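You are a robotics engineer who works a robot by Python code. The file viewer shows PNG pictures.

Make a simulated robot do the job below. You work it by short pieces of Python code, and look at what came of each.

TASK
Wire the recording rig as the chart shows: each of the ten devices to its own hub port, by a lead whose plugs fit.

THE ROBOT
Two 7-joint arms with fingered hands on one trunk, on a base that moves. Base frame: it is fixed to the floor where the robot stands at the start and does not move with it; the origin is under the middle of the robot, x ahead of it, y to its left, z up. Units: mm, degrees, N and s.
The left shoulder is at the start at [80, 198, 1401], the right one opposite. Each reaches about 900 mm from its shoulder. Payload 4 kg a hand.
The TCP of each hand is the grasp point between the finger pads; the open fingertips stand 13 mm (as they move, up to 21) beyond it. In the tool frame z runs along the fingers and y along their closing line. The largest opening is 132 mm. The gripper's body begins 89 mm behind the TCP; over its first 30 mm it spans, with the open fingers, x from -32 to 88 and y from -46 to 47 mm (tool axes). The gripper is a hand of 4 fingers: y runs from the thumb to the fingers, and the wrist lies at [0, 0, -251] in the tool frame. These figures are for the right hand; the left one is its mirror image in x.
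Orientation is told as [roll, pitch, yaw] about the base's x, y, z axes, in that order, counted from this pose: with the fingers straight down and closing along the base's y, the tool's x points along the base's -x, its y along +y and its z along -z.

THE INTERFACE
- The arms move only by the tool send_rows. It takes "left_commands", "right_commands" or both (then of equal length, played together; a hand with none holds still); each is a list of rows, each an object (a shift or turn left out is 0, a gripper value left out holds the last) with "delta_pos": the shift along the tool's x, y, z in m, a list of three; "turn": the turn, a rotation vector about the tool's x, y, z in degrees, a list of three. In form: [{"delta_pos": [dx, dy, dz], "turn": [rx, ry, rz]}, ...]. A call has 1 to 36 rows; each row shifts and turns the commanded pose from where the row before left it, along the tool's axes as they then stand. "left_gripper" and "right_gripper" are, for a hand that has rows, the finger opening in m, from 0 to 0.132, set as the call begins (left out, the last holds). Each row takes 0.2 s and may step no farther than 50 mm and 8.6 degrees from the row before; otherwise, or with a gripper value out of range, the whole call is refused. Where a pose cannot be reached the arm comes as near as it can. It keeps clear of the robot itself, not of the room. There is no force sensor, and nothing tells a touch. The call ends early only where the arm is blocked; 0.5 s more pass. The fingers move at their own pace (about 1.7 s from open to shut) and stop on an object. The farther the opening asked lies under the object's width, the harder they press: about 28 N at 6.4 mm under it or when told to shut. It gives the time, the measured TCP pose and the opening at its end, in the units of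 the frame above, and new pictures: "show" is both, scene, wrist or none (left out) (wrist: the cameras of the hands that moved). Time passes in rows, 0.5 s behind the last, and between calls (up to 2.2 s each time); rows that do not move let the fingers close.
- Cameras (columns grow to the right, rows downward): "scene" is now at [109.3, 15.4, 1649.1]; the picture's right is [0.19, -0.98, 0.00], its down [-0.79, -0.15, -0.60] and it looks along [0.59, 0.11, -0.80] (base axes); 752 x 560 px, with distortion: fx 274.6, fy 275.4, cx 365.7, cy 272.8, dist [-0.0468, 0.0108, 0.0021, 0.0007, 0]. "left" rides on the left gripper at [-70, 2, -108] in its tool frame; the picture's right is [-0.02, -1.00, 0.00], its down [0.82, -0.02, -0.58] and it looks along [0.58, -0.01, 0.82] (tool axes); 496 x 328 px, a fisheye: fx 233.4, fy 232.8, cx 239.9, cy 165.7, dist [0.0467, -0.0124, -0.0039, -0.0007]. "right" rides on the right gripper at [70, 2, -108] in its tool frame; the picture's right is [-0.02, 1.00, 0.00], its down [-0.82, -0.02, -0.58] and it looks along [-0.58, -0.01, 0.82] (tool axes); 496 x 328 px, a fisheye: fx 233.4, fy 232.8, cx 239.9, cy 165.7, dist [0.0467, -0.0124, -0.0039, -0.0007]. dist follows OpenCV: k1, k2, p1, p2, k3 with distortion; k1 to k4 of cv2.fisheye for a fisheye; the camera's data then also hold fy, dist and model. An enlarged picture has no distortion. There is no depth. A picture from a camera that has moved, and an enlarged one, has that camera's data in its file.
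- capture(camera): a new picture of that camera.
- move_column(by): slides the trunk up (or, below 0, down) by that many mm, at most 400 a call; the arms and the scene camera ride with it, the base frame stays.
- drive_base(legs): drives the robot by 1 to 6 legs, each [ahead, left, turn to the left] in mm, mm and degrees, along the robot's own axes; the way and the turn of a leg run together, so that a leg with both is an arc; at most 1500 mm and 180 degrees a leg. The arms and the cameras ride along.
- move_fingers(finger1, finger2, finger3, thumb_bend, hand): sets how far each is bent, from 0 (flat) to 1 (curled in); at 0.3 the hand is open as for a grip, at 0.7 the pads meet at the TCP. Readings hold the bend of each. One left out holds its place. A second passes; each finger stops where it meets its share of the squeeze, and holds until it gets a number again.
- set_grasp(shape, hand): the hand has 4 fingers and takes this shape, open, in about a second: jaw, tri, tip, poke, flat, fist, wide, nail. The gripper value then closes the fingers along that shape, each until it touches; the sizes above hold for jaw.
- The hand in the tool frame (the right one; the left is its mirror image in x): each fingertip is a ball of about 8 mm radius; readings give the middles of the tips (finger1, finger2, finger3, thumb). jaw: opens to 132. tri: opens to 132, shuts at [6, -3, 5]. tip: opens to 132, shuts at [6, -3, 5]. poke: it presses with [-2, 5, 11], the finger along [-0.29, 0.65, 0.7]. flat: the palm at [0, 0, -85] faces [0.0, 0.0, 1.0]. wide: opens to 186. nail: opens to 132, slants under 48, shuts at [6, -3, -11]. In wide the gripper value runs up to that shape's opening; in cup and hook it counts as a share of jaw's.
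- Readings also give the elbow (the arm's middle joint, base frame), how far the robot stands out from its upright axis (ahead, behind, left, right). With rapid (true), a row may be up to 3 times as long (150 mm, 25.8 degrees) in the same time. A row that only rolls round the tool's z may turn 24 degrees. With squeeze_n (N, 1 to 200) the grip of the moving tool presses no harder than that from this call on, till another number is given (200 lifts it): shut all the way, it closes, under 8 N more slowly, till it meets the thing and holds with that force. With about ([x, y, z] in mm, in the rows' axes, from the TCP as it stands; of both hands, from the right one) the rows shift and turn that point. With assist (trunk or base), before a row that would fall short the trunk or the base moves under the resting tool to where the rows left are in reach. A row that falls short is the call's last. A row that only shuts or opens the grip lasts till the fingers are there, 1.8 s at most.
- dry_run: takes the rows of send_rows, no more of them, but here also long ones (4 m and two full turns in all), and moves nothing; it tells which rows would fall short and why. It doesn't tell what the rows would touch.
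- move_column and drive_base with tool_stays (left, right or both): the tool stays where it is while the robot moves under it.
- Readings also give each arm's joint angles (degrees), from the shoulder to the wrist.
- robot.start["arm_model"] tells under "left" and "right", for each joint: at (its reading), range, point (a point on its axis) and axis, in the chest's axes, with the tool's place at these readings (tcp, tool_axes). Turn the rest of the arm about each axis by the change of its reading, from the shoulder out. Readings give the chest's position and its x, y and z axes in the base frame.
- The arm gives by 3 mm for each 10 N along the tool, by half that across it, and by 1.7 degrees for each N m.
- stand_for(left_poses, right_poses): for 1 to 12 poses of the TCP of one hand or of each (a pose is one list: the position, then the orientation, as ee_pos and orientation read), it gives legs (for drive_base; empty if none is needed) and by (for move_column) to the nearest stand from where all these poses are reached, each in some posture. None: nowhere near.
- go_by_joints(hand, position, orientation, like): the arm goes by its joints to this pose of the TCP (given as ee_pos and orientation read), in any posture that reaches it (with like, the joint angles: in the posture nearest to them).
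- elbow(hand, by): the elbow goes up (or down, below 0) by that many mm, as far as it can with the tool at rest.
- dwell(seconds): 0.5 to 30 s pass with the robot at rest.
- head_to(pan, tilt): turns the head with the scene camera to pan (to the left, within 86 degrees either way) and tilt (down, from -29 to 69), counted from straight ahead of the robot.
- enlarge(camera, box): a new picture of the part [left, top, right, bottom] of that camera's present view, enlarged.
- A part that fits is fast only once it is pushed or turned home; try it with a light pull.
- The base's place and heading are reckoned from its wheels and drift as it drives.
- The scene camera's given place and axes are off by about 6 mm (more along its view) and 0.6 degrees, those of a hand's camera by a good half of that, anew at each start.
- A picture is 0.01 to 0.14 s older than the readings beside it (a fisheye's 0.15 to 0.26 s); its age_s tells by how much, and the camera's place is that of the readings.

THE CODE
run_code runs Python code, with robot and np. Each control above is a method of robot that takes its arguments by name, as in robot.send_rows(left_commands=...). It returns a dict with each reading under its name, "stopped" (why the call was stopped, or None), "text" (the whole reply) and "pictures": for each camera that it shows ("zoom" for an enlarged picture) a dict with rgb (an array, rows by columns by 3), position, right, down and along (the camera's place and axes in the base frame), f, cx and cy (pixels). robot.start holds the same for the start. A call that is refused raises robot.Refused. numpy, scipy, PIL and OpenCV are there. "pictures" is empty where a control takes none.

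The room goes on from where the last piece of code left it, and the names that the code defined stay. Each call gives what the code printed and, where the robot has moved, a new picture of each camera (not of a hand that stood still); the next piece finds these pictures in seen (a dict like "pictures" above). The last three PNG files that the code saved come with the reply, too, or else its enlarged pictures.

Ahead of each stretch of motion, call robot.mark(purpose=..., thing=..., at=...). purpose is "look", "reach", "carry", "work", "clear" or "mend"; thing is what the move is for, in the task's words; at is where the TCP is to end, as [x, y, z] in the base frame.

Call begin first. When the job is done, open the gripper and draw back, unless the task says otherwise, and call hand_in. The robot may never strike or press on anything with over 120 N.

Request:
begin()

```text
The code runs in /workdir/runs/start0.
time: 0.0
left_ee_pos: [536.6, 342.7, 985.9]
left_orientation: [0.0, 0.0, 0.0]
left_grip_width: 132.0
left_shape: jaw
left_bend: [0.3, 0.3, 0.3, 0.3]
left_fingertips: [[-18.3, 73.7, 5.2], [17.5, 74.1, 5.1], [17.9, -74.8, 4.9], [-18.5, -74.7, 5.4]]
left_joint angles: [17.6, 23.3, 10.3, 84.5, 73.8, -163.5, 146.2]
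left_elbow: [263.2, 256.5, 1128.2]
right_ee_pos: [377.7, -92.4, 987.3]
right_orientation: [-0.1, 0.0, 0.0]
right_grip_width: 132.0
right_shape: jaw
right_bend: [0.3, 0.3, 0.3, 0.3]
right_fingertips: [[17.7, 73.5, 5.1], [-18.0, 74.7, 5.6], [-18.1, -73.8, 4.7], [17.8, -74.0, 5.0]]
right_joint angles: [-19.5, -40.7, 75.9, 76.8, 58.8, -146.4, -11.6]
right_elbow: [94.9, -194.6, 1158.2]
trunk travel left (down, up): [-811.0, 29.0]
robot x, y, heading: [1.7, 1.4, -0.0]
stands out: [630.0, 275.0, 426.0, 304.0]
chest position: [3.2, 2.0, 1401.3]
chest axes: [[1.0, 0.0, -0.0019], [0.0, 1.0, -0.0006], [0.0019, 0.0006, 1.0]]
head pan, tilt: [10.8, 53.3]
at 0 s; pictures: scene, right, left
```

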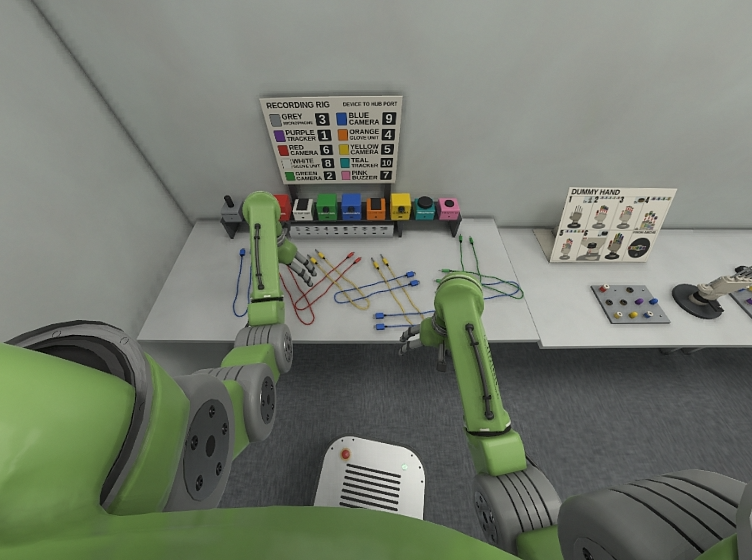

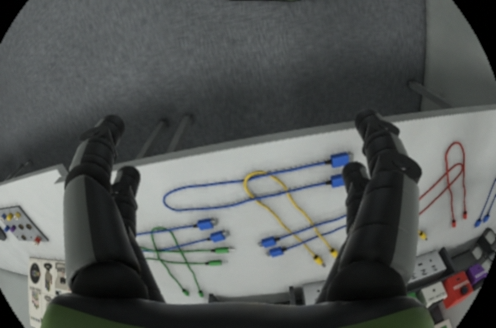

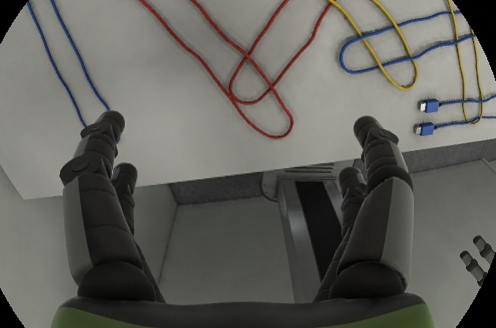

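```python
from PIL import Image
import cv2, json
print(robot.start.keys())
print(json.dumps(robot.start['arm_model'], default=str))
for k,v in robot.start['pictures'].items(): print(k,{a:b for a,b in v.items() if a!='rgb'})
r=robot.enlarge(camera='scene',box=[250,85,420,195]); print(r['text'])
r=robot.enlarge(camera='scene',box=[210,180,350,260]); print(r['text'])
r=robot.enlarge(camera='scene',box=[335,180,475,260]); print(r['text'])
```

```text
dict_keys(['stopped', 'text', 'time', 'left_ee_pos', 'left_orientation', 'left_grip_width', 'left_shape', 'left_bend', 'left_fingertips', 'left_joint angles', 'left_elbow', 'right_ee_pos', 'right_orientation', 'right_grip_width', 'right_shape', 'right_bend', 'right_fingertips', 'right_joint angles', 'right_elbow', 'trunk travel left (down, up)', 'robot x, y, heading', 'stands out', 'chest position', 'chest axes', 'head pan, tilt', 'pictures', 'arm_model'])
{"left": {"at": [17.63, 23.33, 10.26, 84.49, 73.81, -163.51, 146.17], "range": [[-107.0, 107.0], [-66.0, 124.0], [-26.0, 95.0], [2.0, 147.0], [-164.0, 164.0], [-164.0, 164.0], [-172.0, 172.0]], "point": [[77.1, 196.6, 100.5], [77.3, 196.7, 0.4], [141.0, 216.9, -153.7], [258.4, 254.2, -273.4], [356.6, 285.4, -259.0], [530.9, 340.8, -160.9], [531.1, 340.9, -230.9]], "axis": [[-0.0019, -0.0006, 1.0], [0.3028, -0.953, 0.0], [0.3028, -0.953, 0.0], [0.3028, -0.953, 0.0], [-0.8399, -0.2669, -0.4725], [-0.7215, -0.4825, 0.4966], [-0.0039, -0.0017, 1.0]], "slides": [false, false, false, false, false, false, false], "tcp": [531.8, 341.3, -412.3], "tool_axes": [[-1.0, 0.0005, -0.0038], [0.0005, 1.0, 0.0017], [0.0039, 0.0017, -1.0]]}, "right": {"at": [-19.55, -40.65, 75.93, 76.83, 58.81, -146.41, -11.64], "range": [[-107.0, 107.0], [-66.0, 124.0], [-26.0, 95.0], [2.0, 147.0], [-164.0, 164.0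], [-164.0, 164.0], [-172.0, 172.0]], "point": [[77.1, -198.4, 100.2], [77.3, -198.4, 0.2], [-25.6, -234.9, -127.5], [93.8, -192.5, -243.5], [191.8, -157.7, -239.9], [372.8, -93.5, -161.4], [373.1, -93.5, -231.4]], "axis": [[0.0019, 0.0006, -1.0], [0.3346, -0.9424, 0.0001], [0.3346, -0.9424, 0.0001], [0.3346, -0.9424, 0.0001], [0.8723, 0.3097, 0.3784], [0.8505, -0.174, -0.4964], [0.0045, 0.0, -1.0]], "slides": [false, false, false, false, false, false, false], "tcp": [373.9, -93.5, -412.7], "tool_axes": [[-1.0, -0.0007, -0.0045], [-0.0007, 1.0, 0.0], [0.0045, 0.0, -1.0]]}}
scene {'position': array([ 109.3,   15.4, 1649.1]), 'right': array([ 1.866e-01, -9.824e-01,  2.000e-04]), 'down': array([-0.7885, -0.1499, -0.5964]), 'along': array([ 0.586 ,  0.1111, -0.8027]), 'f': 274.6, 'cx': 365.7, 'cy': 272.8, 'fy': 275.4, 'dist': array([-0.0468,  0.0108,  0.0021,  0.0007,  0.    ]), 'model': 'radial', 'age_s': 0.084}
right {'position': array([ 305.6,  -88.7, 1094.2]), 'right': array([ 0.0233,  0.9997, -0.0014]), 'down': array([ 0.8149, -0.0182,  0.5792]), 'along': array([ 0.579 , -0.0146, -0.8152]), 'f': 233.4, 'cx': 239.9, 'cy': 165.7, 'fy': 232.8, 'dist': array([ 0.0467, -0.0124, -0.0039, -0.0007]), 'model': 'fisheye', 'age_s': 0.207}
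left {'position': array([ 605.3,  344.3, 1093.6]), 'right': array([ 2.530e-02, -9.997e-01, -3.000e-04]), 'down': array([-0.8163, -0.0208,  0.5772]), 'along': array([-0.577 , -0.0143, -0.8165]), 'f': 233.4, 'cx': 239.9, 'cy': 165.7, 'fy': 232.8, 'dist': array([ 0.0467, -0.0124, -0.0039, -0.0007]), 'model': 'fisheye', 'age_s': 0.239}
4.30 times; it has an f, cx and cy of its own
5.24 times; it has an f, cx and cy of its own
5.31 times; it has an f, cx and cy of its own
at 0 s; pictures: 002_zoom.png, 003_zoom.png, 004_zoom.png
```

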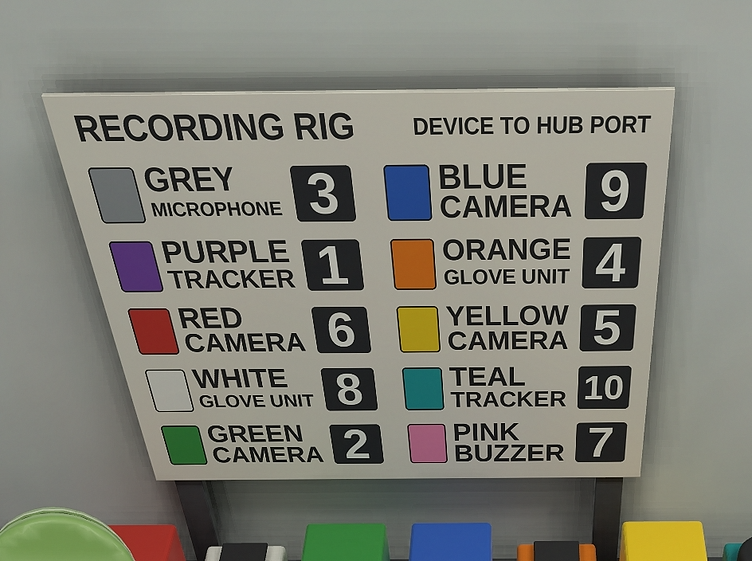

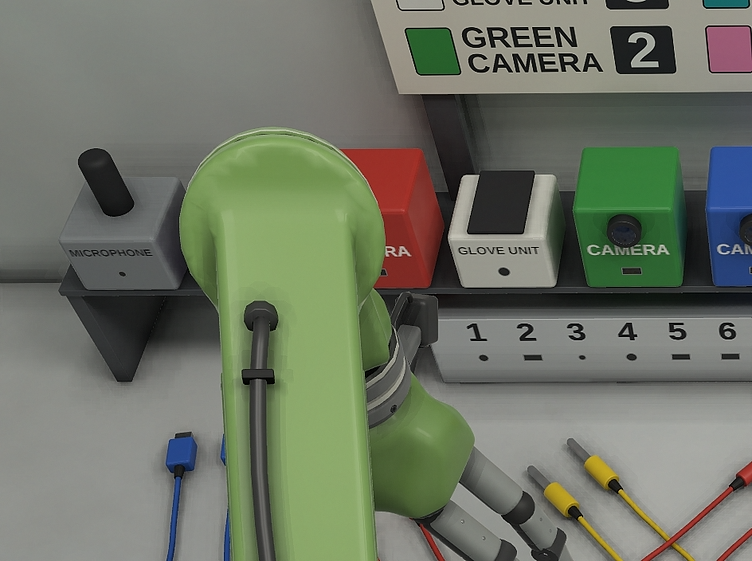

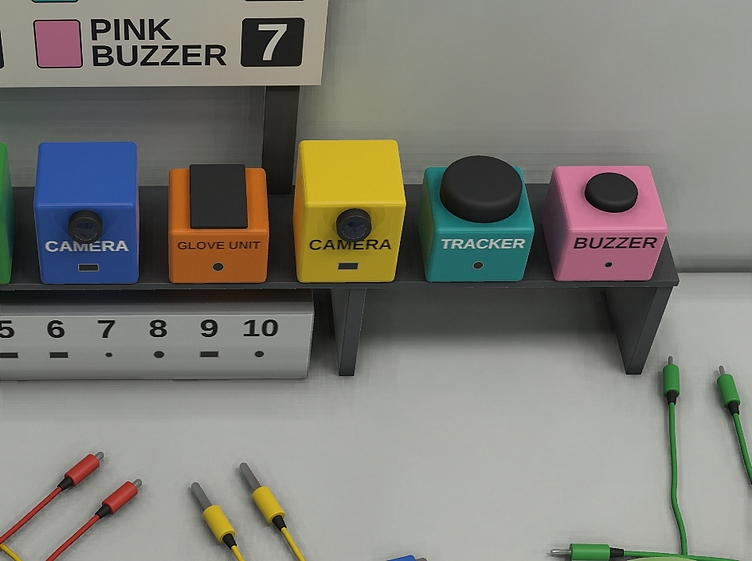

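```python
r=robot.enlarge(camera='scene',box=[280,180,405,273]); print(r['text'])
r=robot.enlarge(camera='scene',box=[220,235,380,345]); print(r['text'])
r=robot.enlarge(camera='scene',box=[365,228,535,345]); print(r['text'])
```

```text
5.96 times; it has an f, cx and cy of its own
4.63 times; it has an f, cx and cy of its own
4.35 times; it has an f, cx and cy of its own
at 0 s; pictures: 005_zoom.png, 006_zoom.png, 007_zoom.png
```

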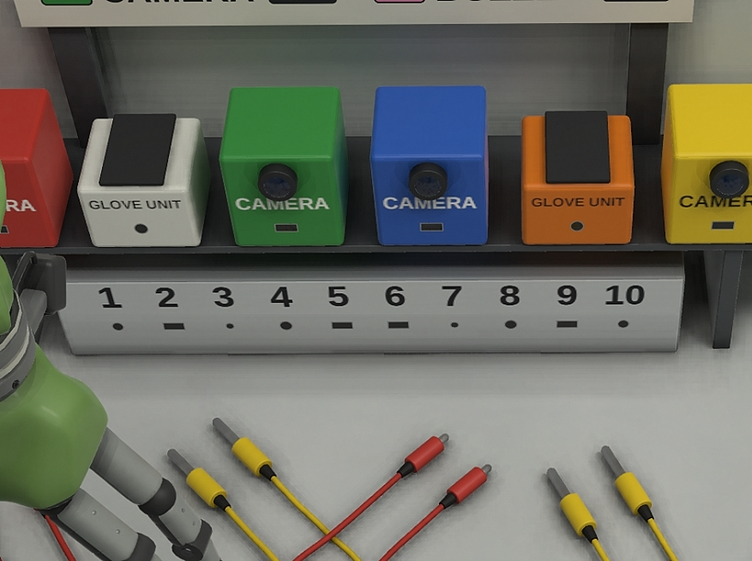

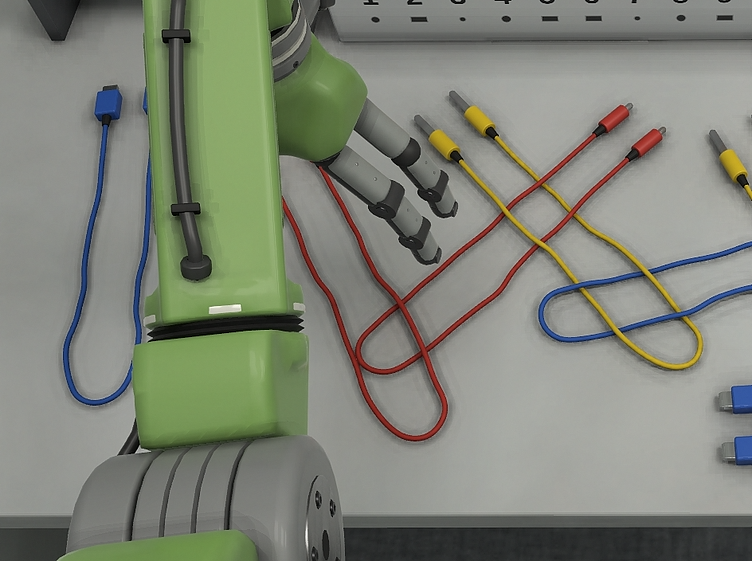

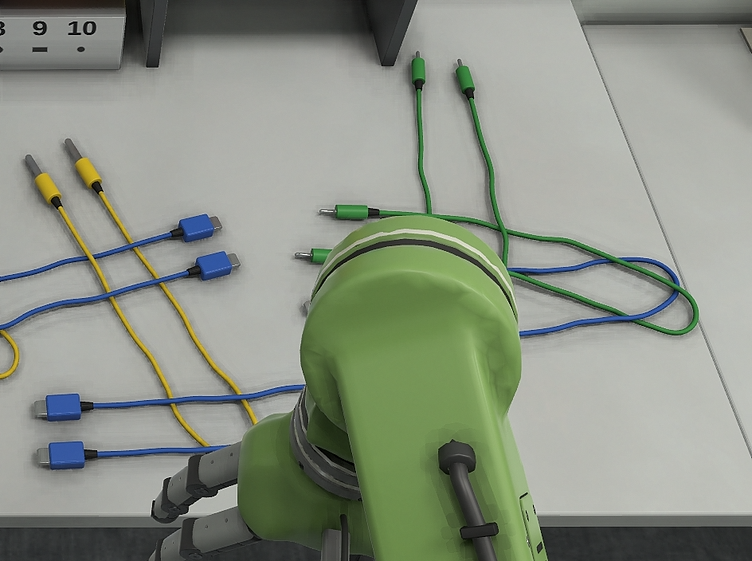

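```python
import numpy as np, cv2, pickle, os
from scipy.spatial.transform import Rotation as Rot
from scipy.optimize import least_squares
np.set_printoptions(precision=2,suppress=True,linewidth=160)
def camR(p): return np.array([p['right'],p['down'],p['along']],float)
def camK(p): return np.array([[p['f'],0,p['cx']],[0,p.get('fy',p['f']),p['cy']],[0,0,1.]])
def ray(p,uv):
    uv=np.array(uv,float).reshape(1,1,2); K=camK(p); m=p.get('model')
    if m=='fisheye': n=cv2.fisheye.undistortPoints(uv,K,np.array(p['dist'],float))[0,0]
    elif m=='radial': n=cv2.undistortPointsIter(uv,K,np.array(p['dist'],float),None,None,(cv2.TERM_CRITERIA_COUNT|cv2.TERM_CRITERIA_EPS,50,1e-9))[0,0]
    else: n=np.array([(uv[0,0,0]-K[0,2])/K[0,0],(uv[0,0,1]-K[1,2])/K[1,1]])
    d=camR(p).T@np.array([n[0],n[1],1.]); return np.array(p['position'],float),d/np.linalg.norm(d)
def proj(p,X):
    X=np.array(X,float).reshape(-1,3); c=(X-p['position'])@camR(p).T; K=camK(p); m=p.get('model')
    if m=='fisheye':
        r=np.hypot(c[:,0],c[:,1]); th=np.arctan2(r,c[:,2]); k=p['dist']
        td=th*(1+k[0]*th**2+k[1]*th**4+k[2]*th**6+k[3]*th**8); s=td/np.maximum(r,1e-9)
        o=np.c_[c[:,0]*s*K[0,0]+K[0,2],c[:,1]*s*K[1,1]+K[1,2]]
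    elif m=='radial': o=cv2.projectPoints(c.reshape(-1,1,3),np.zeros(3),np.zeros(3),K,np.array(p['dist'],float))[0].reshape(-1,2)
    else: o=np.c_[c[:,0]/c[:,2]*K[0,0]+K[0,2],c[:,1]/c[:,2]*K[1,1]+K[1,2]]
    return o if len(o)>1 else o[0]
def onz(p,uv,z):
    o,d=ray(p,uv); return o+d*(z-o[2])/d[2]
def onplane(p,uv,P,n):
    o,d=ray(p,uv); n=np.array(n,float); return o+d*((np.array(P)-o)@n)/(d@n)
def tri(obs):
    A=np.zeros((3,3));b=np.zeros(3);R=[]
    for p,uv in obs:
        o,d=ray(p,uv); M=np.eye(3)-np.outer(d,d); A+=M;b+=M@o;R.append((o,M))
    X=np.linalg.solve(A,b); return X,[round(float(np.linalg.norm(M@(X-o))),2) for o,M in R]
Z={}
def zoom(name,cam,box):
    r=robot.enlarge(camera=cam,box=[int(b) for b in box]); Z[name]=r['pictures']['zoom']; return Z[name]
S0=robot.start['pictures']
zoom('r0a','right',[240,130,380,275]); zoom('l0a','left',[390,70,496,150]); zoom('r0b','right',[380,200,496,328])
print({a:b for a,b in Z['r0a'].items() if a!='rgb'}, Z['r0a']['rgb'].shape)
print(os.listdir('.'))
```

```text
{'position': array([ 305.6,  -88.7, 1094.2]), 'right': array([ 0.02,  1.  , -0.  ]), 'down': array([ 0.81, -0.02,  0.58]), 'along': array([ 0.58, -0.01, -0.82]), 'f': 667.6, 'cx': 4.5, 'cy': 115.5, 'age_s': 0.207} (496, 496, 3)
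['now.json', '.link', '.new', '.mark', '.shown', 'printed.txt', 'pics']
at 0 s; pictures: 008_zoom.png, 009_zoom.png, 010_zoom.png
```

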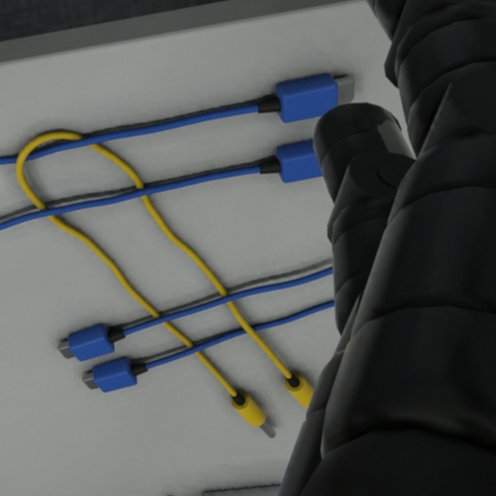

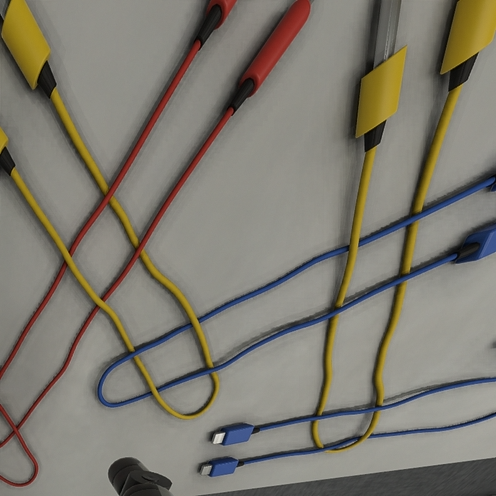

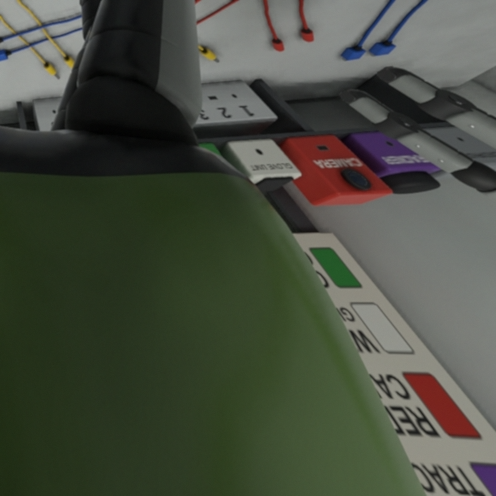

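```python
zoom('s_hub','scene',[280,180,405,273]); zoom('s_L','scene',[220,235,380,345]); zoom('s_R','scene',[365,228,535,345])
zoom('s_dl','scene',[210,180,350,260]); zoom('s_dr','scene',[335,180,475,260])
print('blue plug near', tri([(Z['s_R'],(66,455)),(Z['r0a'],(308,98)),(Z['l0a'],(224,466))]))
print('blue plug 2', tri([(Z['s_R'],(63,406)),(Z['l0a'],(237,433))]))
print('blue 3', tri([(Z['s_R'],(213,265)),(Z['r0a'],(91,342))]))
print('blue 4', tri([(Z['s_R'],(196,227)),(Z['r0a'],(114,375))]))
print('yellow', tri([(Z['s_R'],(89,172)),(Z['r0a'],(251,411))]))
print('white port', tri([(Z['s_hub'],(141,228)),(Z['r0b'],(259,152))]))
print('hub1', tri([(Z['s_hub'],(118,326)),(Z['r0b'],(234,96))]))
print('red port', tri([(Z['s_dl'],(381,272)),(Z['r0b'],(322,148))]))
def show(p,name,s=1,pts=None,crop=None):
    im=np.ascontiguousarray(p['rgb']).copy()
    x0=y0=0
    if crop is not None:
        x0,y0,x1,y1=[int(c) for c in crop]; im=im[max(y0,0):y1,max(x0,0):x1]; x0=max(x0,0); y0=max(y0,0)
    im=cv2.resize(im,None,fx=s,fy=s,interpolation=cv2.INTER_CUBIC)
    if pts is not None:
        for u,v in np.array(pts).reshape(-1,2):
            cv2.drawMarker(im,(int(round((u-x0+.5)*s-.5)),int(round((v-y0+.5)*s-.5))),(255,0,255),cv2.MARKER_CROSS,9,1)
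    Image.fromarray(im).save(name)
show(S0['right'],'a.png',3); show(S0['left'],'b.png',3)
```

```text
blue plug near (array([495.2 ,  48.77, 827.14]), [10.34, 7.83, 2.82])
blue plug 2 (array([537.68,  54.45, 826.29]), [7.02, 7.02])
blue 3 (array([703.79, -45.64, 811.6 ]), [7.95, 7.95])
blue 4 (array([739.05, -27.64, 814.14]), [8.01, 8.01])
yellow (array([769.55,  71.68, 826.69]), [9.4, 9.4])
white port (array([830.01, 398.61, 941.94]), [7.13, 7.13])
hub1 (array([822.53, 429.07, 855.34]), [7.82, 7.82])
red port (array([809.72, 483.36, 943.81]), [7.77, 7.77])
at 0 s; pictures: a.png, b.png
```

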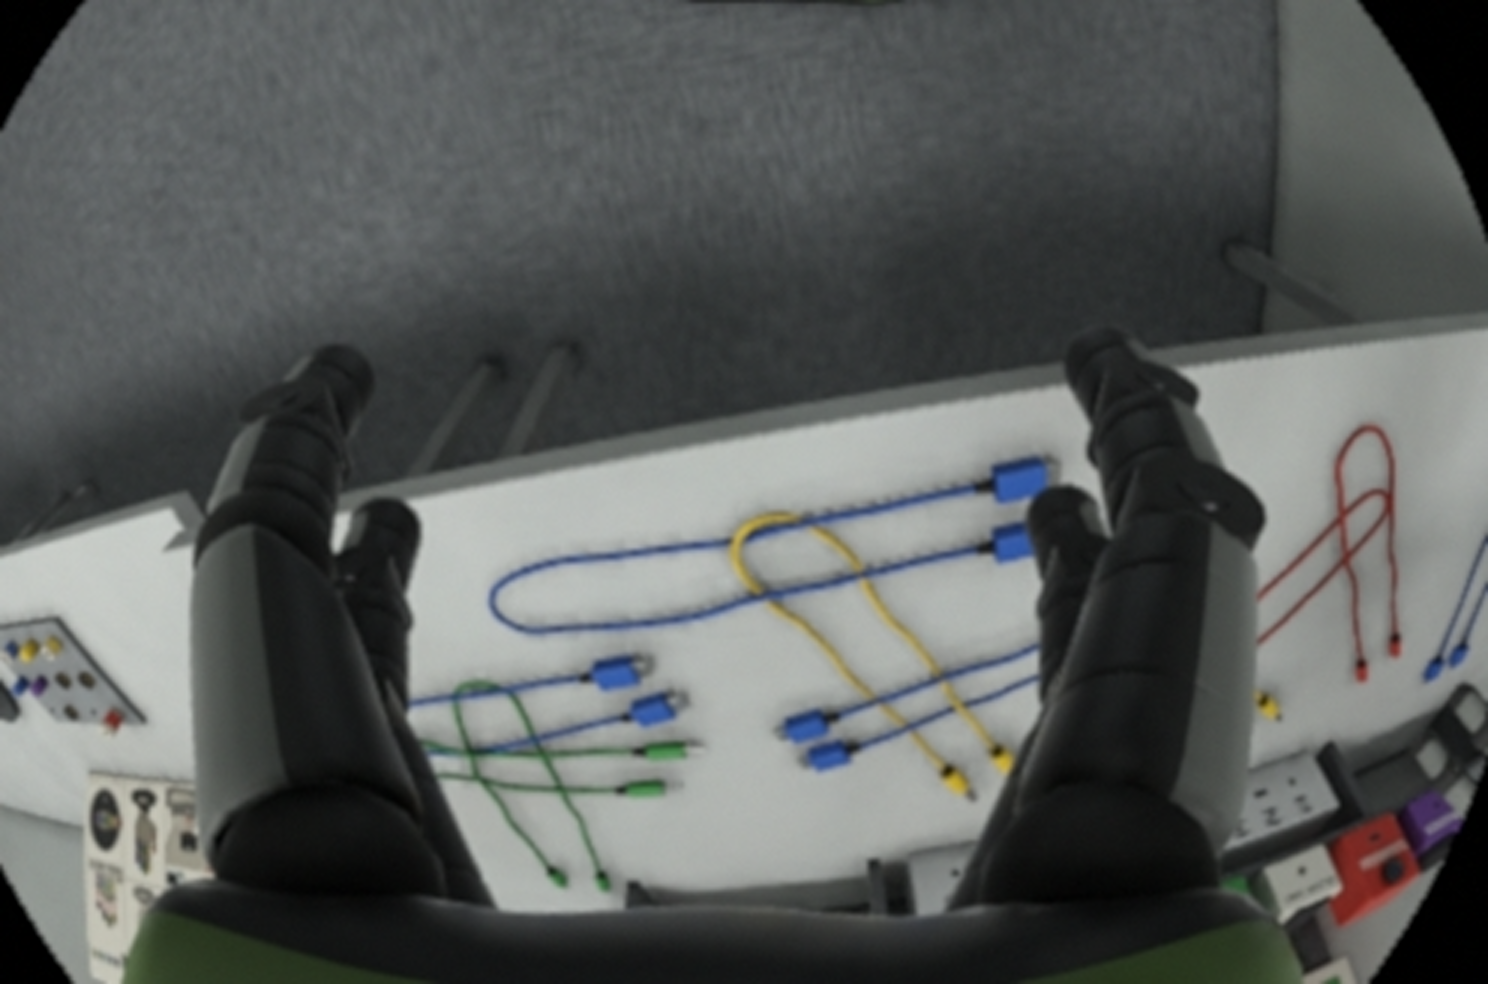

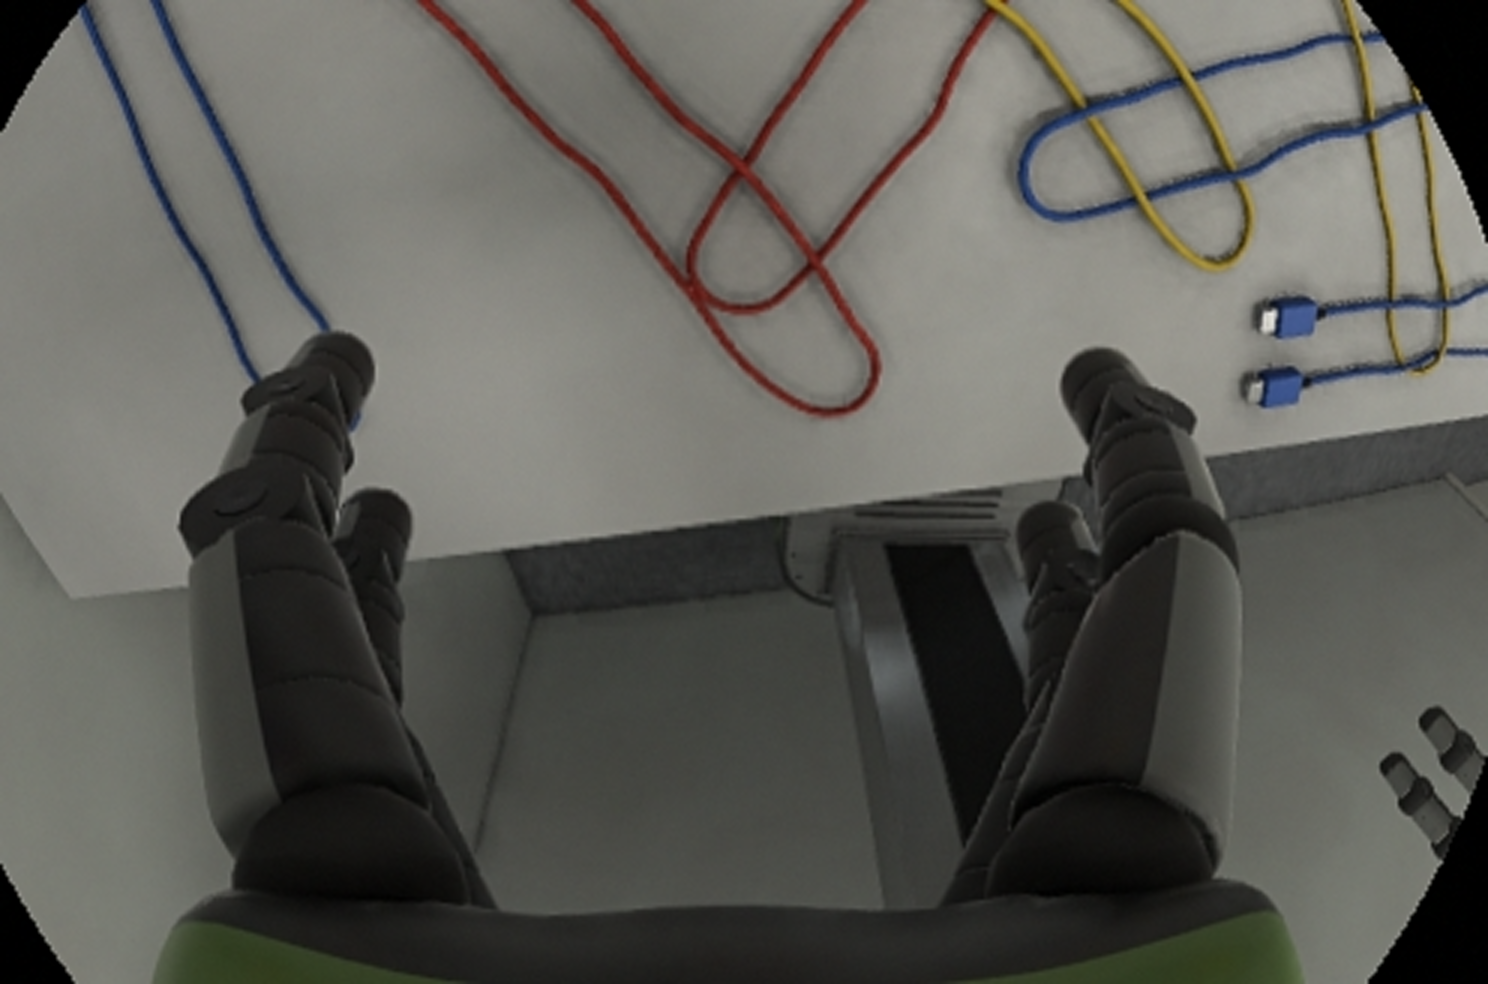

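```python
import time
sc=S0['scene']
for n,uv in dict(fl=(138,340),fr=(538,341),bl=(194,221),br=(492,219)).items(): print(n,onz(sc,uv,820))
hub=[(118,326),(174,326),(230,326),(286,325.5),(342,325),(398.5,325),(454.5,325),(511,324.5),(567,324),(623.5,323.7)]
print(np.array([onz(Z['s_hub'],uv,855) for uv in hub]))
print('hub foot',onz(Z['s_hub'],(72,354),820),onz(Z['s_hub'],(677,351),820))
print('legs',onz(Z['s_dl'],(125,381),820),onz(Z['s_dr'],(348,375),820),onz(Z['s_dr'],(635,373),820))
print('base front',onz(sc,(372,438),250),onz(sc,(372,438),150))
AM=robot.start['arm_model']
def fk(h,q,full=False):
    m=AM[h]; R=np.eye(3);t=np.zeros(3); pts=[];axs=[]
    for i in range(7):
        a=np.array(m['axis'][i]);a=a/np.linalg.norm(a);p=np.array(m['point'][i])
        pts.append(R@p+t);axs.append(R@a)
        Ri=Rot.from_rotvec(a*np.radians(q[i]-m['at'][i])).as_matrix()
        t=t+R@(p-Ri@p);R=R@Ri
    T=np.array(m['tool_axes']).T
    P=R@np.array(m['tcp'])+t
    if full: return P,R@T,np.array(pts),np.array(axs)
    return P,R@T
for h in AM:
    P,R,pts,axs=fk(h,AM[h]['at'],True); print(h,np.linalg.norm(np.diff(pts,axis=0),axis=1),np.degrees(np.arccos(axs[4]@axs[5])),np.degrees(np.arccos(axs[5]@axs[6])))
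```

```text
fl [308.91 811.84 820.  ]
fr [ 550.82 -466.67  820.  ]
bl [855.51 940.52 820.  ]
br [1113.57 -367.51  820.  ]
[[831.44 426.58 855.  ]
 [838.51 389.37 855.  ]
 [845.59 352.16 855.  ]
 [853.12 315.08 855.  ]
 [860.65 277.98 855.  ]
 [867.8  240.41 855.  ]
 [874.88 203.18 855.  ]
 [882.48 165.7  855.  ]
 [890.03 128.54 855.  ]
 [897.46  91.   855.  ]]
hub foot [831.33 467.23 820.  ] [912.88  53.74 820.  ]
legs [785.46 715.08 820.  ] [922.21  22.89 820.  ] [ 966.43 -198.11  820.  ]
base front [243.34  12.41 250.  ] [252.92  12.2  150.  ]
left [100.1  167.97 171.76 104.04 207.54  70.  ] 59.990232741905814 59.984480401339646
right [100.   168.01 171.79 104.06 207.47  70.  ] 59.98982422258989 59.98594814276753
at 0 s; pictures: none, as the robot has not moved
```

```python
robot.mark(purpose='reach',thing='plug of a lead',at=[378,-92,987])
r=robot.set_grasp(shape='tip',hand='right'); print(r['text'])
p=robot.capture(camera='right')['pictures']['right']; show(p,'a.png',2)
zoom('t','scene',[385,270,485,390])
show(Z['t'],'b.png',1)
```

```text
time: 0.9
left_ee_pos: [536.8, 343.2, 985.8]
left_orientation: [0.0, 0.1, 0.0]
left_grip_width: 132.0
left_shape: jaw
left_bend: [0.3, 0.3, 0.3, 0.3]
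left_fingertips: [[-18.3, 73.7, 5.2], [17.5, 74.1, 5.1], [17.9, -74.8, 4.9], [-18.5, -74.7, 5.4]]
left_joint angles: [17.7, 23.5, 10.2, 84.4, 73.8, -163.5, 146.1]
left_elbow: [263.2, 256.5, 1128.2]
right_ee_pos: [377.8, -92.7, 987.3]
right_orientation: [-0.1, 0.0, 0.0]
right_grip_width: 132.0
right_shape: tip
right_bend: [0.3, 0.3, 0.3, 0.3]
right_fingertips: [[17.7, 73.5, 5.1], [-18.0, 74.7, 5.6], [-18.1, -73.8, 4.7], [17.8, -74.0, 5.0]]
right_joint angles: [-19.5, -40.6, 76.0, 76.7, 58.9, -146.5, -11.6]
right_elbow: [94.9, -194.6, 1158.2]
trunk travel left (down, up): [-811.0, 29.0]
robot x, y, heading: [1.7, 1.4, -0.0]
stands out: [631.0, 275.0, 426.0, 304.0]
chest position: [3.2, 2.0, 1401.3]
chest axes: [[1.0, 0.0, -0.0019], [0.0, 1.0, -0.0006], [0.0019, 0.0006, 1.0]]
head pan, tilt: [10.8, 53.3]
at 1 s; pictures: scene, a.png, b.png
```

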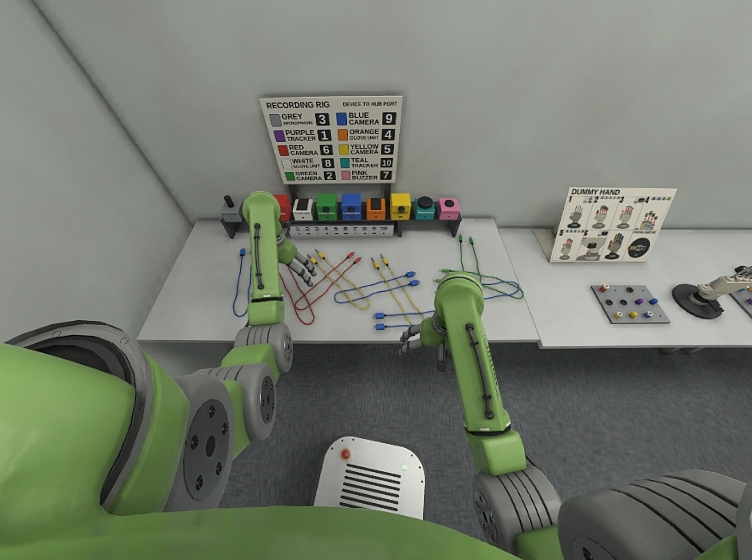

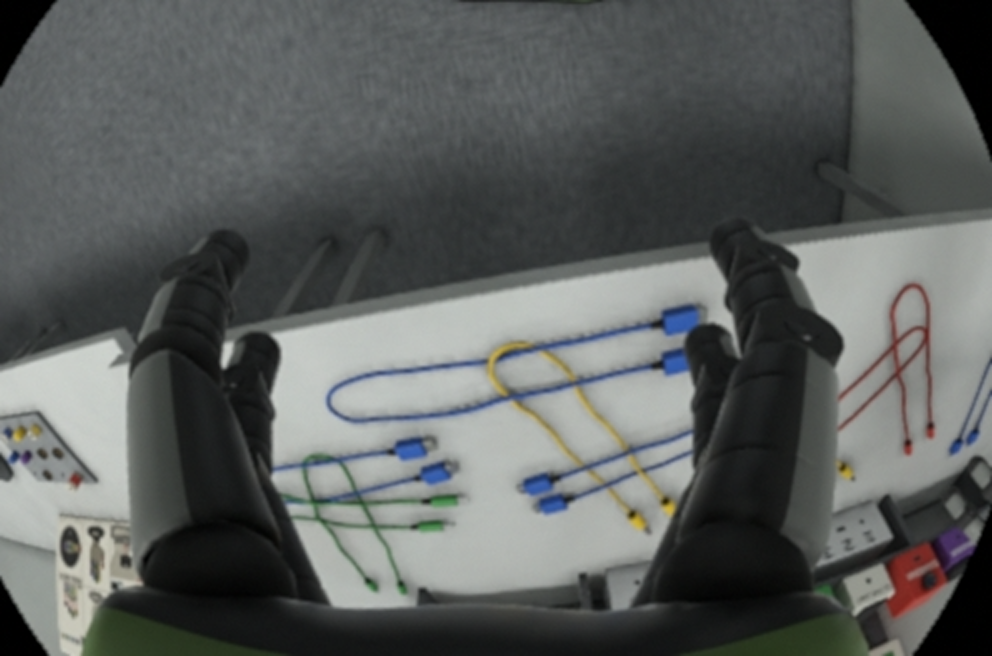

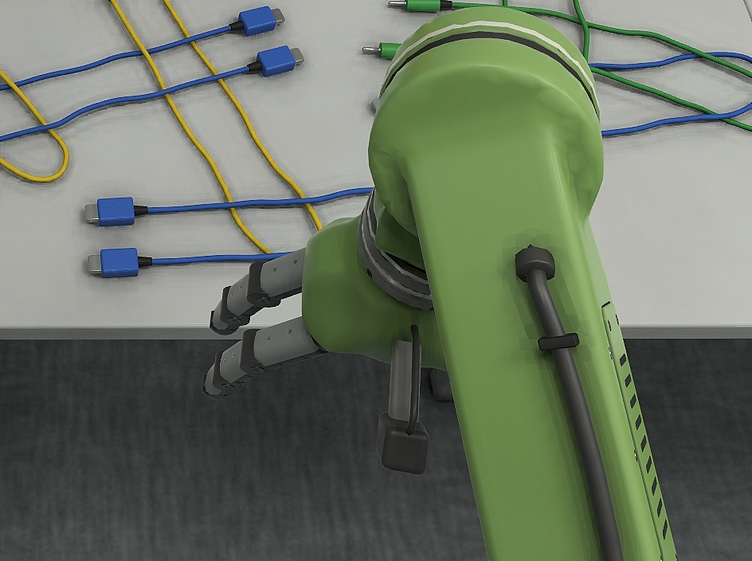

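```python
psi=np.radians(11.0); u,v=220,88
tx,ty=u*np.cos(psi)-v*np.sin(psi)-1.7, u*np.sin(psi)+v*np.cos(psi)-1.4
V=np.array([[np.sin(psi),-(1-np.cos(psi))],[1-np.cos(psi),np.sin(psi)]])/psi
leg=np.linalg.solve(V,[tx,ty]); print(tx,ty,leg)
robot.mark(purpose='reach',thing='the leads in front of the recording rig',at=[590,110,987])
r=robot.drive_base(legs=[[float(leg[0]),float(leg[1]),11.0]]); print(r['text'])
robot.mark(purpose='look',thing='the recording rig',at=[float(x) for x in r['right_ee_pos']])
r=robot.head_to(pan=0,tilt=56); print(r['text'])
```

```text
197.46678876535015 126.96117112623429 [209.05 107.62]
time: 3.4
left_ee_pos: [655.0, 562.3, 985.2]
left_orientation: [0.0, 0.1, 10.8]
left_grip_width: 132.0
left_shape: jaw
left_bend: [0.3, 0.3, 0.3, 0.3]
left_fingertips: [[-18.3, 73.7, 5.2], [17.5, 74.1, 5.1], [17.9, -74.8, 4.9], [-18.5, -74.7, 5.4]]
left_joint angles: [17.7, 23.3, 10.4, 84.4, 73.9, -163.6, 146.2]
left_elbow: [401.3, 421.3, 1124.6]
right_ee_pos: [583.0, 106.1, 986.4]
right_orientation: [-0.2, 0.0, 10.9]
right_grip_width: 132.0
right_shape: tip
right_bend: [0.3, 0.3, 0.3, 0.3]
right_fingertips: [[17.7, 73.5, 5.1], [-18.0, 74.7, 5.6], [-18.1, -73.8, 4.7], [17.8, -74.0, 5.0]]
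right_joint angles: [-19.5, -40.6, 76.0, 76.7, 58.9, -146.5, -11.6]
right_elbow: [321.6, -48.3, 1156.3]
trunk travel left (down, up): [-811.0, 29.0]
robot x, y, heading: [195.2, 122.7, 10.8]
stands out: [632.0, 275.0, 427.0, 303.0]
chest position: [197.5, 127.4, 1400.5]
chest axes: [[0.9819, 0.1892, -0.0036], [-0.1892, 0.9819, -0.0015], [0.0033, 0.0022, 1.0]]
head pan, tilt: [10.8, 53.3]
time: 4.5
left_ee_pos: [654.8, 561.6, 986.2]
left_orientation: [0.0, -0.1, 10.9]
left_grip_width: 132.0
left_shape: jaw
left_bend: [0.3, 0.3, 0.3, 0.3]
left_fingertips: [[-18.3, 73.7, 5.2], [17.5, 74.1, 5.1], [17.9, -74.8, 4.9], [-18.5, -74.7, 5.4]]
left_joint angles: [17.7, 23.4, 10.3, 84.4, 73.8, -163.5, 146.2]
left_elbow: [401.3, 421.3, 1124.6]
right_ee_pos: [580.3, 104.4, 987.1]
right_orientation: [-0.1, -0.1, 10.9]
right_grip_width: 132.0
right_shape: tip
right_bend: [0.3, 0.3, 0.3, 0.3]
right_fingertips: [[17.7, 73.5, 5.1], [-18.0, 74.7, 5.6], [-18.1, -73.8, 4.7], [17.8, -74.0, 5.0]]
right_joint angles: [-19.5, -40.6, 76.0, 76.7, 58.9, -146.5, -11.6]
right_elbow: [321.6, -48.3, 1156.3]
trunk travel left (down, up): [-811.0, 29.0]
robot x, y, heading: [195.1, 122.5, 10.8]
stands out: [630.0, 275.0, 426.0, 304.0]
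chest position: [195.1, 124.7, 1401.5]
chest axes: [[0.9819, 0.1891, -0.0018], [-0.1891, 0.982, -0.0005], [0.0017, 0.0009, 1.0]]
head pan, tilt: [0.0, 56.1]
at 4 s; pictures: scene, right, left
```

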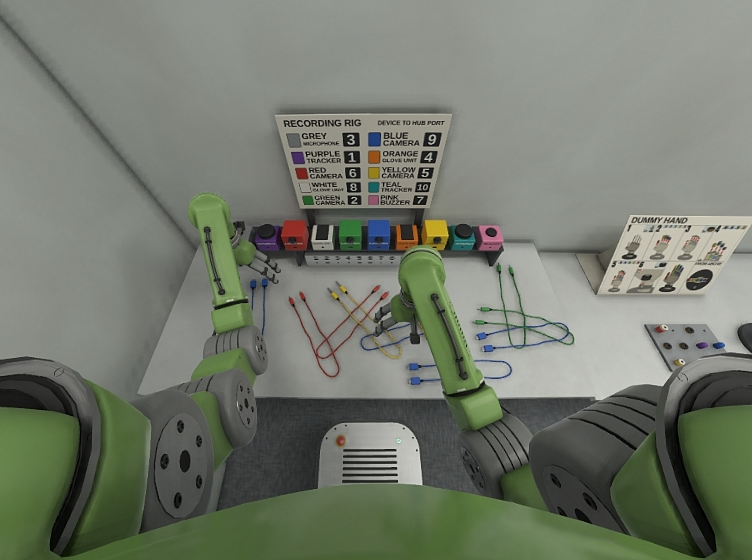

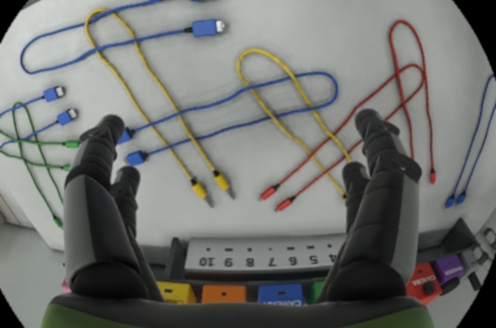

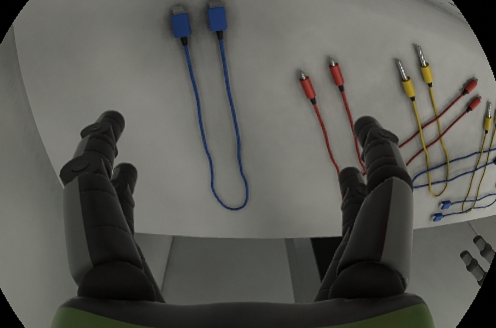

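```python
S1=dict(seen); ST1=r
for k,v in S1.items(): print(k,{a:b for a,b in v.items() if a!='rgb'})
zoom('s1_a','scene',[245,205,370,298]); zoom('s1_b','scene',[335,205,460,298]); zoom('r1_hub','right',[175,235,345,310])
```

```text
scene {'position': array([ 298.1,  145.2, 1645.4]), 'right': array([ 0.19, -0.98,  0.  ]), 'down': array([-0.82, -0.16, -0.56]), 'along': array([ 0.55,  0.11, -0.83]), 'f': 274.6, 'cx': 365.7, 'cy': 272.8, 'fy': 275.4, 'dist': array([-0.05,  0.01,  0.  ,  0.  ,  0.  ]), 'model': 'radial', 'age_s': 0.094}
right {'position': array([ 511.4,   94.5, 1094.9]), 'right': array([-0.17,  0.99, -0.  ]), 'down': array([0.8 , 0.14, 0.58]), 'along': array([ 0.57,  0.1 , -0.82]), 'f': 233.4, 'cx': 239.9, 'cy': 165.7, 'fy': 232.8, 'dist': array([ 0.05, -0.01, -0.  , -0.  ]), 'model': 'fisheye', 'age_s': 0.217}
left {'position': array([ 722. ,  576.8, 1094.2]), 'right': array([ 0.21, -0.98, -0.  ]), 'down': array([-0.8 , -0.17,  0.58]), 'along': array([-0.56, -0.12, -0.82]), 'f': 233.4, 'cx': 239.9, 'cy': 165.7, 'fy': 232.8, 'dist': array([ 0.05, -0.01, -0.  , -0.  ]), 'model': 'fisheye', 'age_s': 0.249}
at 4 s; pictures: 023_zoom.png, 024_zoom.png, 025_zoom.png
```

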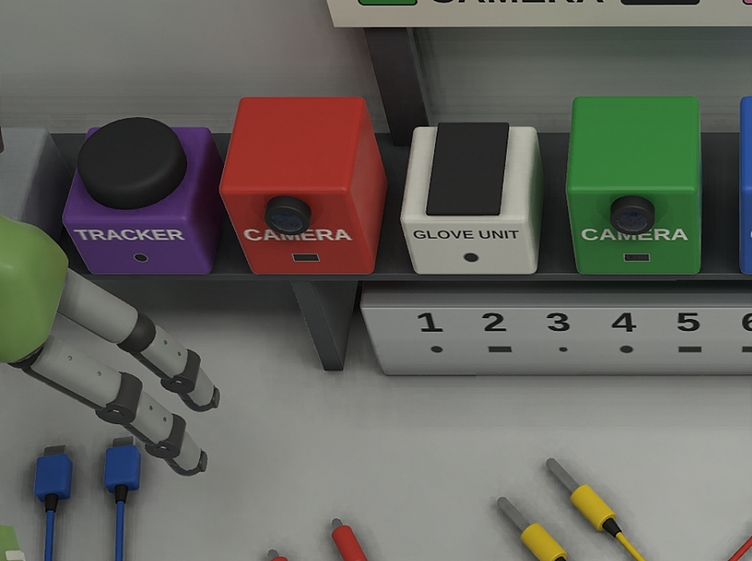

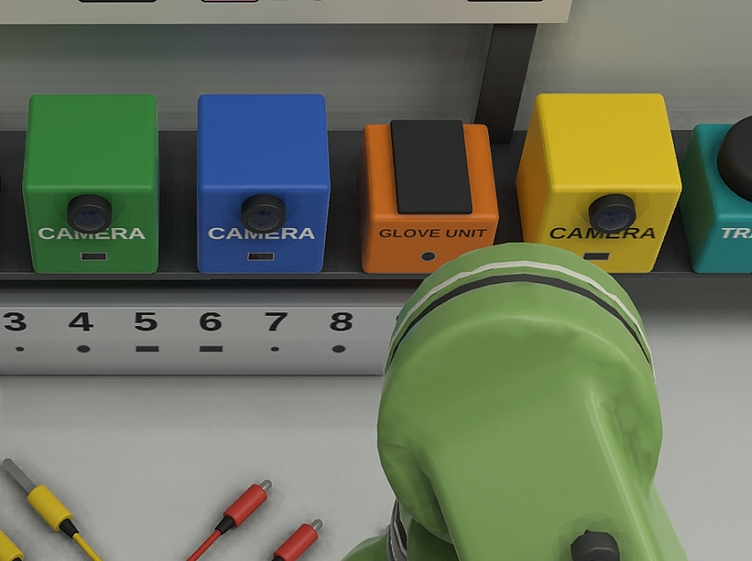

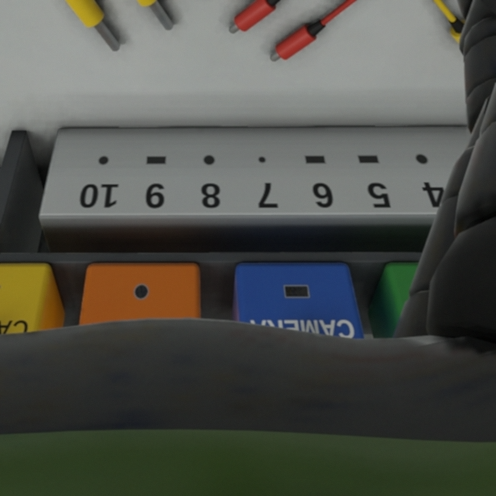

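```python
zoom('r1_p','right',[180,150,310,225]); zoom('l1_b','left',[160,0,245,55]); zoom('l1_r','left',[290,40,440,115])
```

```text
at 4 s; pictures: 026_zoom.png, 027_zoom.png, 028_zoom.png
```

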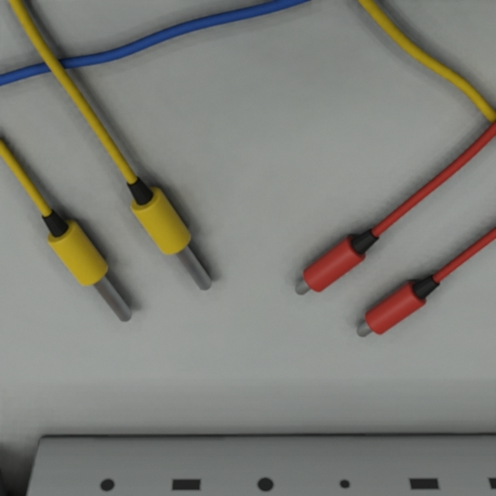

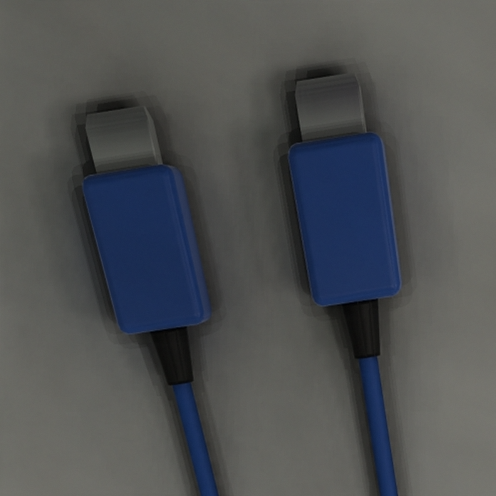

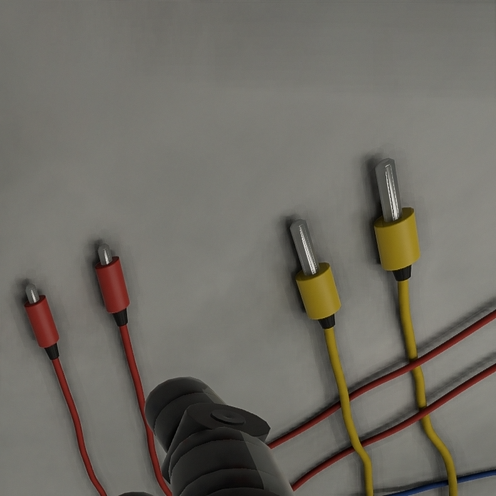

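```python
PSI=np.radians(11.0); RW=Rot.from_euler('z',PSI).as_matrix()   # base = RW @ W
R0=np.diag([-1.,1,-1])
def toW(x): return np.array(x,float)@RW
def toB(x): return np.array(x,float)@RW.T
def poseW(r,h):
    return toW(r[h+'_ee_pos']), RW.T@Rot.from_euler('xyz',r[h+'_orientation'],degrees=True).as_matrix()@R0
def eulB(R): return Rot.from_matrix(RW@R@R0).as_euler('xyz',degrees=True)
CAL={c:np.zeros(6) for c in ('scene','left','right')}
def orth(R):
    U,_,Vt=np.linalg.svd(R); return U@Vt
def W(p,cam=None,d=None):
    "picture with its camera in the table frame, mount correction applied"
    cam=cam or p['cam']; d=CAL[cam] if d is None else d
    R=orth(camR(p)@RW); pos=toW(p['position'])+R.T@d[:3]; R=Rot.from_rotvec(np.radians(d[3:])).as_matrix().T@R
    q=dict(p); q.update(position=pos,right=R[0],down=R[1],along=R[2]); return q
for k,p in Z.items(): p['cam']={'s':'scene','t':'scene','r':'right','l':'left'}[k[0]]
for k in S1: S1[k]['cam']=k; Z[k[0]+'1']=S1[k]
def zoom(name,cam,box):
    r=robot.enlarge(camera=cam,box=[int(round(b)) for b in box]); p=r['pictures']['zoom']; p['cam']=cam; Z[name]=p; return p
def cap(name,cam):
    p=robot.capture(camera=cam)['pictures'][cam]; p['cam']=cam; Z[name]=p; return p
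def blob(p,uv,rad=16,thr=None,dark=True):
    "sub-pixel centre of a dark port near uv"
    g=p['rgb'].astype(float).max(2) ; u,v=int(round(uv[0])),int(round(uv[1]))
    x0,y0=max(u-rad,0),max(v-rad,0); w=g[y0:v+rad+1,x0:u+rad+1]
    c=g[v-1:v+2,u-1:u+2].mean(); bg=np.percentile(w,75); t=(c+bg)/2 if thr is None else thr
    wb=cv2.resize(w,None,fx=4,fy=4,interpolation=cv2.INTER_CUBIC)
    n,lab=cv2.connectedComponents((wb<t).astype(np.uint8)); l=lab[(v-y0)*4+2,(u-x0)*4+2]
    if l==0: return None
    ys,xs=np.nonzero(lab==l); return np.array([x0+(xs.mean()+.5)/4-.5,y0+(ys.mean()+.5)/4-.5]),((xs.max()-xs.min()+1)/4,(ys.max()-ys.min()+1)/4)
OBS=[]
def ob(pic,name,uv,auto=True,rad=16,sig=0.7):
    if auto:
        b=blob(Z[pic],uv,rad)
        if b is None or np.linalg.norm(b[0]-uv)>5: print('no blob',pic,name,b); sig=1.5
        else: uv=b[0]
    else: sig=max(sig,1.5)
    OBS.append((pic,name,np.array(uv,float),sig))
for n,uv in dict(h1=(437,349),h2=(500,349),h3=(563,349),h4=(626,349),h5=(690,349),purple=(140,257),red=(306,257),white=(471,257),green=(636,257)).items(): ob('s1_a',n,uv)
for n,uv in dict(h3=(20,349),h4=(83,349),h5=(147,349),h6=(211,349),h7=(275,349),h8=(338,349),green=(93,257),blue=(260,256),orange=(428,256)).items(): ob('s1_b',n,uv)
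for n,uv in dict(h10=(103,160),h9=(156,160),h8=(209,160),h7=(262,160),h6=(315,159),h5=(368,159),h4=(421,159),orange=(141,291),blue=(296,291)).items(): ob('r1_hub',n,uv)
for o in OBS: print(o)
for n in ['h4','h5','h6','h7','h8','blue','orange']:
    print(n,tri([(W(Z[o[0]]),o[2]) for o in OBS if o[1]==n]))
zoom('s1_c','scene',[280,270,405,385]); zoom('s1_d','scene',[400,255,580,390]); zoom('s1_e','scene',[400,205,525,298])
```

```text
('s1_a', 'h1', array([436.27, 348.9 ]), 0.7)
('s1_a', 'h2', array([499.59, 348.88]), 0.7)
('s1_a', 'h3', array([562.8 , 348.95]), 0.7)
('s1_a', 'h4', array([626.06, 348.89]), 0.7)
('s1_a', 'h5', array([689.53, 348.93]), 0.7)
('s1_a', 'purple', array([140.37, 257.27]), 0.7)
('s1_a', 'red', array([305.33, 257.04]), 0.7)
('s1_a', 'white', array([470.63, 257.01]), 0.7)
('s1_a', 'green', array([636.3 , 257.06]), 0.7)
('s1_b', 'h3', array([ 19.43, 348.59]), 0.7)
('s1_b', 'h4', array([ 83.11, 348.52]), 0.7)
('s1_b', 'h5', array([146.83, 348.52]), 0.7)
('s1_b', 'h6', array([210.7, 348.4]), 0.7)
('s1_b', 'h7', array([274.43, 348.65]), 0.7)
('s1_b', 'h8', array([338.3 , 348.54]), 0.7)
('s1_b', 'green', array([ 93.31, 256.15]), 0.7)
('s1_b', 'blue', array([260.27, 256.08]), 0.7)
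('s1_b', 'orange', array([427.78, 255.95]), 0.7)
('r1_hub', 'h10', array([103.08, 159.92]), 0.7)
('r1_hub', 'h9', array([155.77, 159.66]), 0.7)
('r1_hub', 'h8', array([208.66, 159.52]), 0.7)
('r1_hub', 'h7', array([261.58, 159.2 ]), 0.7)
('r1_hub', 'h6', array([314.62, 159.07]), 0.7)
('r1_hub', 'h5', array([367.88, 158.75]), 0.7)
('r1_hub', 'h4', array([421.26, 158.59]), 0.7)
('r1_hub', 'orange', array([140.82, 291.21]), 0.7)
('r1_hub', 'blue', array([296.05, 291.  ]), 0.7)
h4 (array([889.96, 148.31, 853.82]), [5.0, 4.97, 9.97])
h5 (array([892.13, 110.76, 851.28]), [5.06, 4.99, 10.05])
h6 (array([894.14,  75.04, 847.21]), [7.46, 7.46])
h7 (array([897.75,  36.75, 843.37]), [7.22, 7.22])
h8 (array([902.21,  -2.33, 838.95]), [6.83, 6.83])
blue (array([895.66,  48.18, 934.98]), [6.26, 6.26])
orange (array([902.47, -46.68, 929.57]), [5.18, 5.18])
at 4 s; pictures: 029_zoom.png, 030_zoom.png, 031_zoom.png
```

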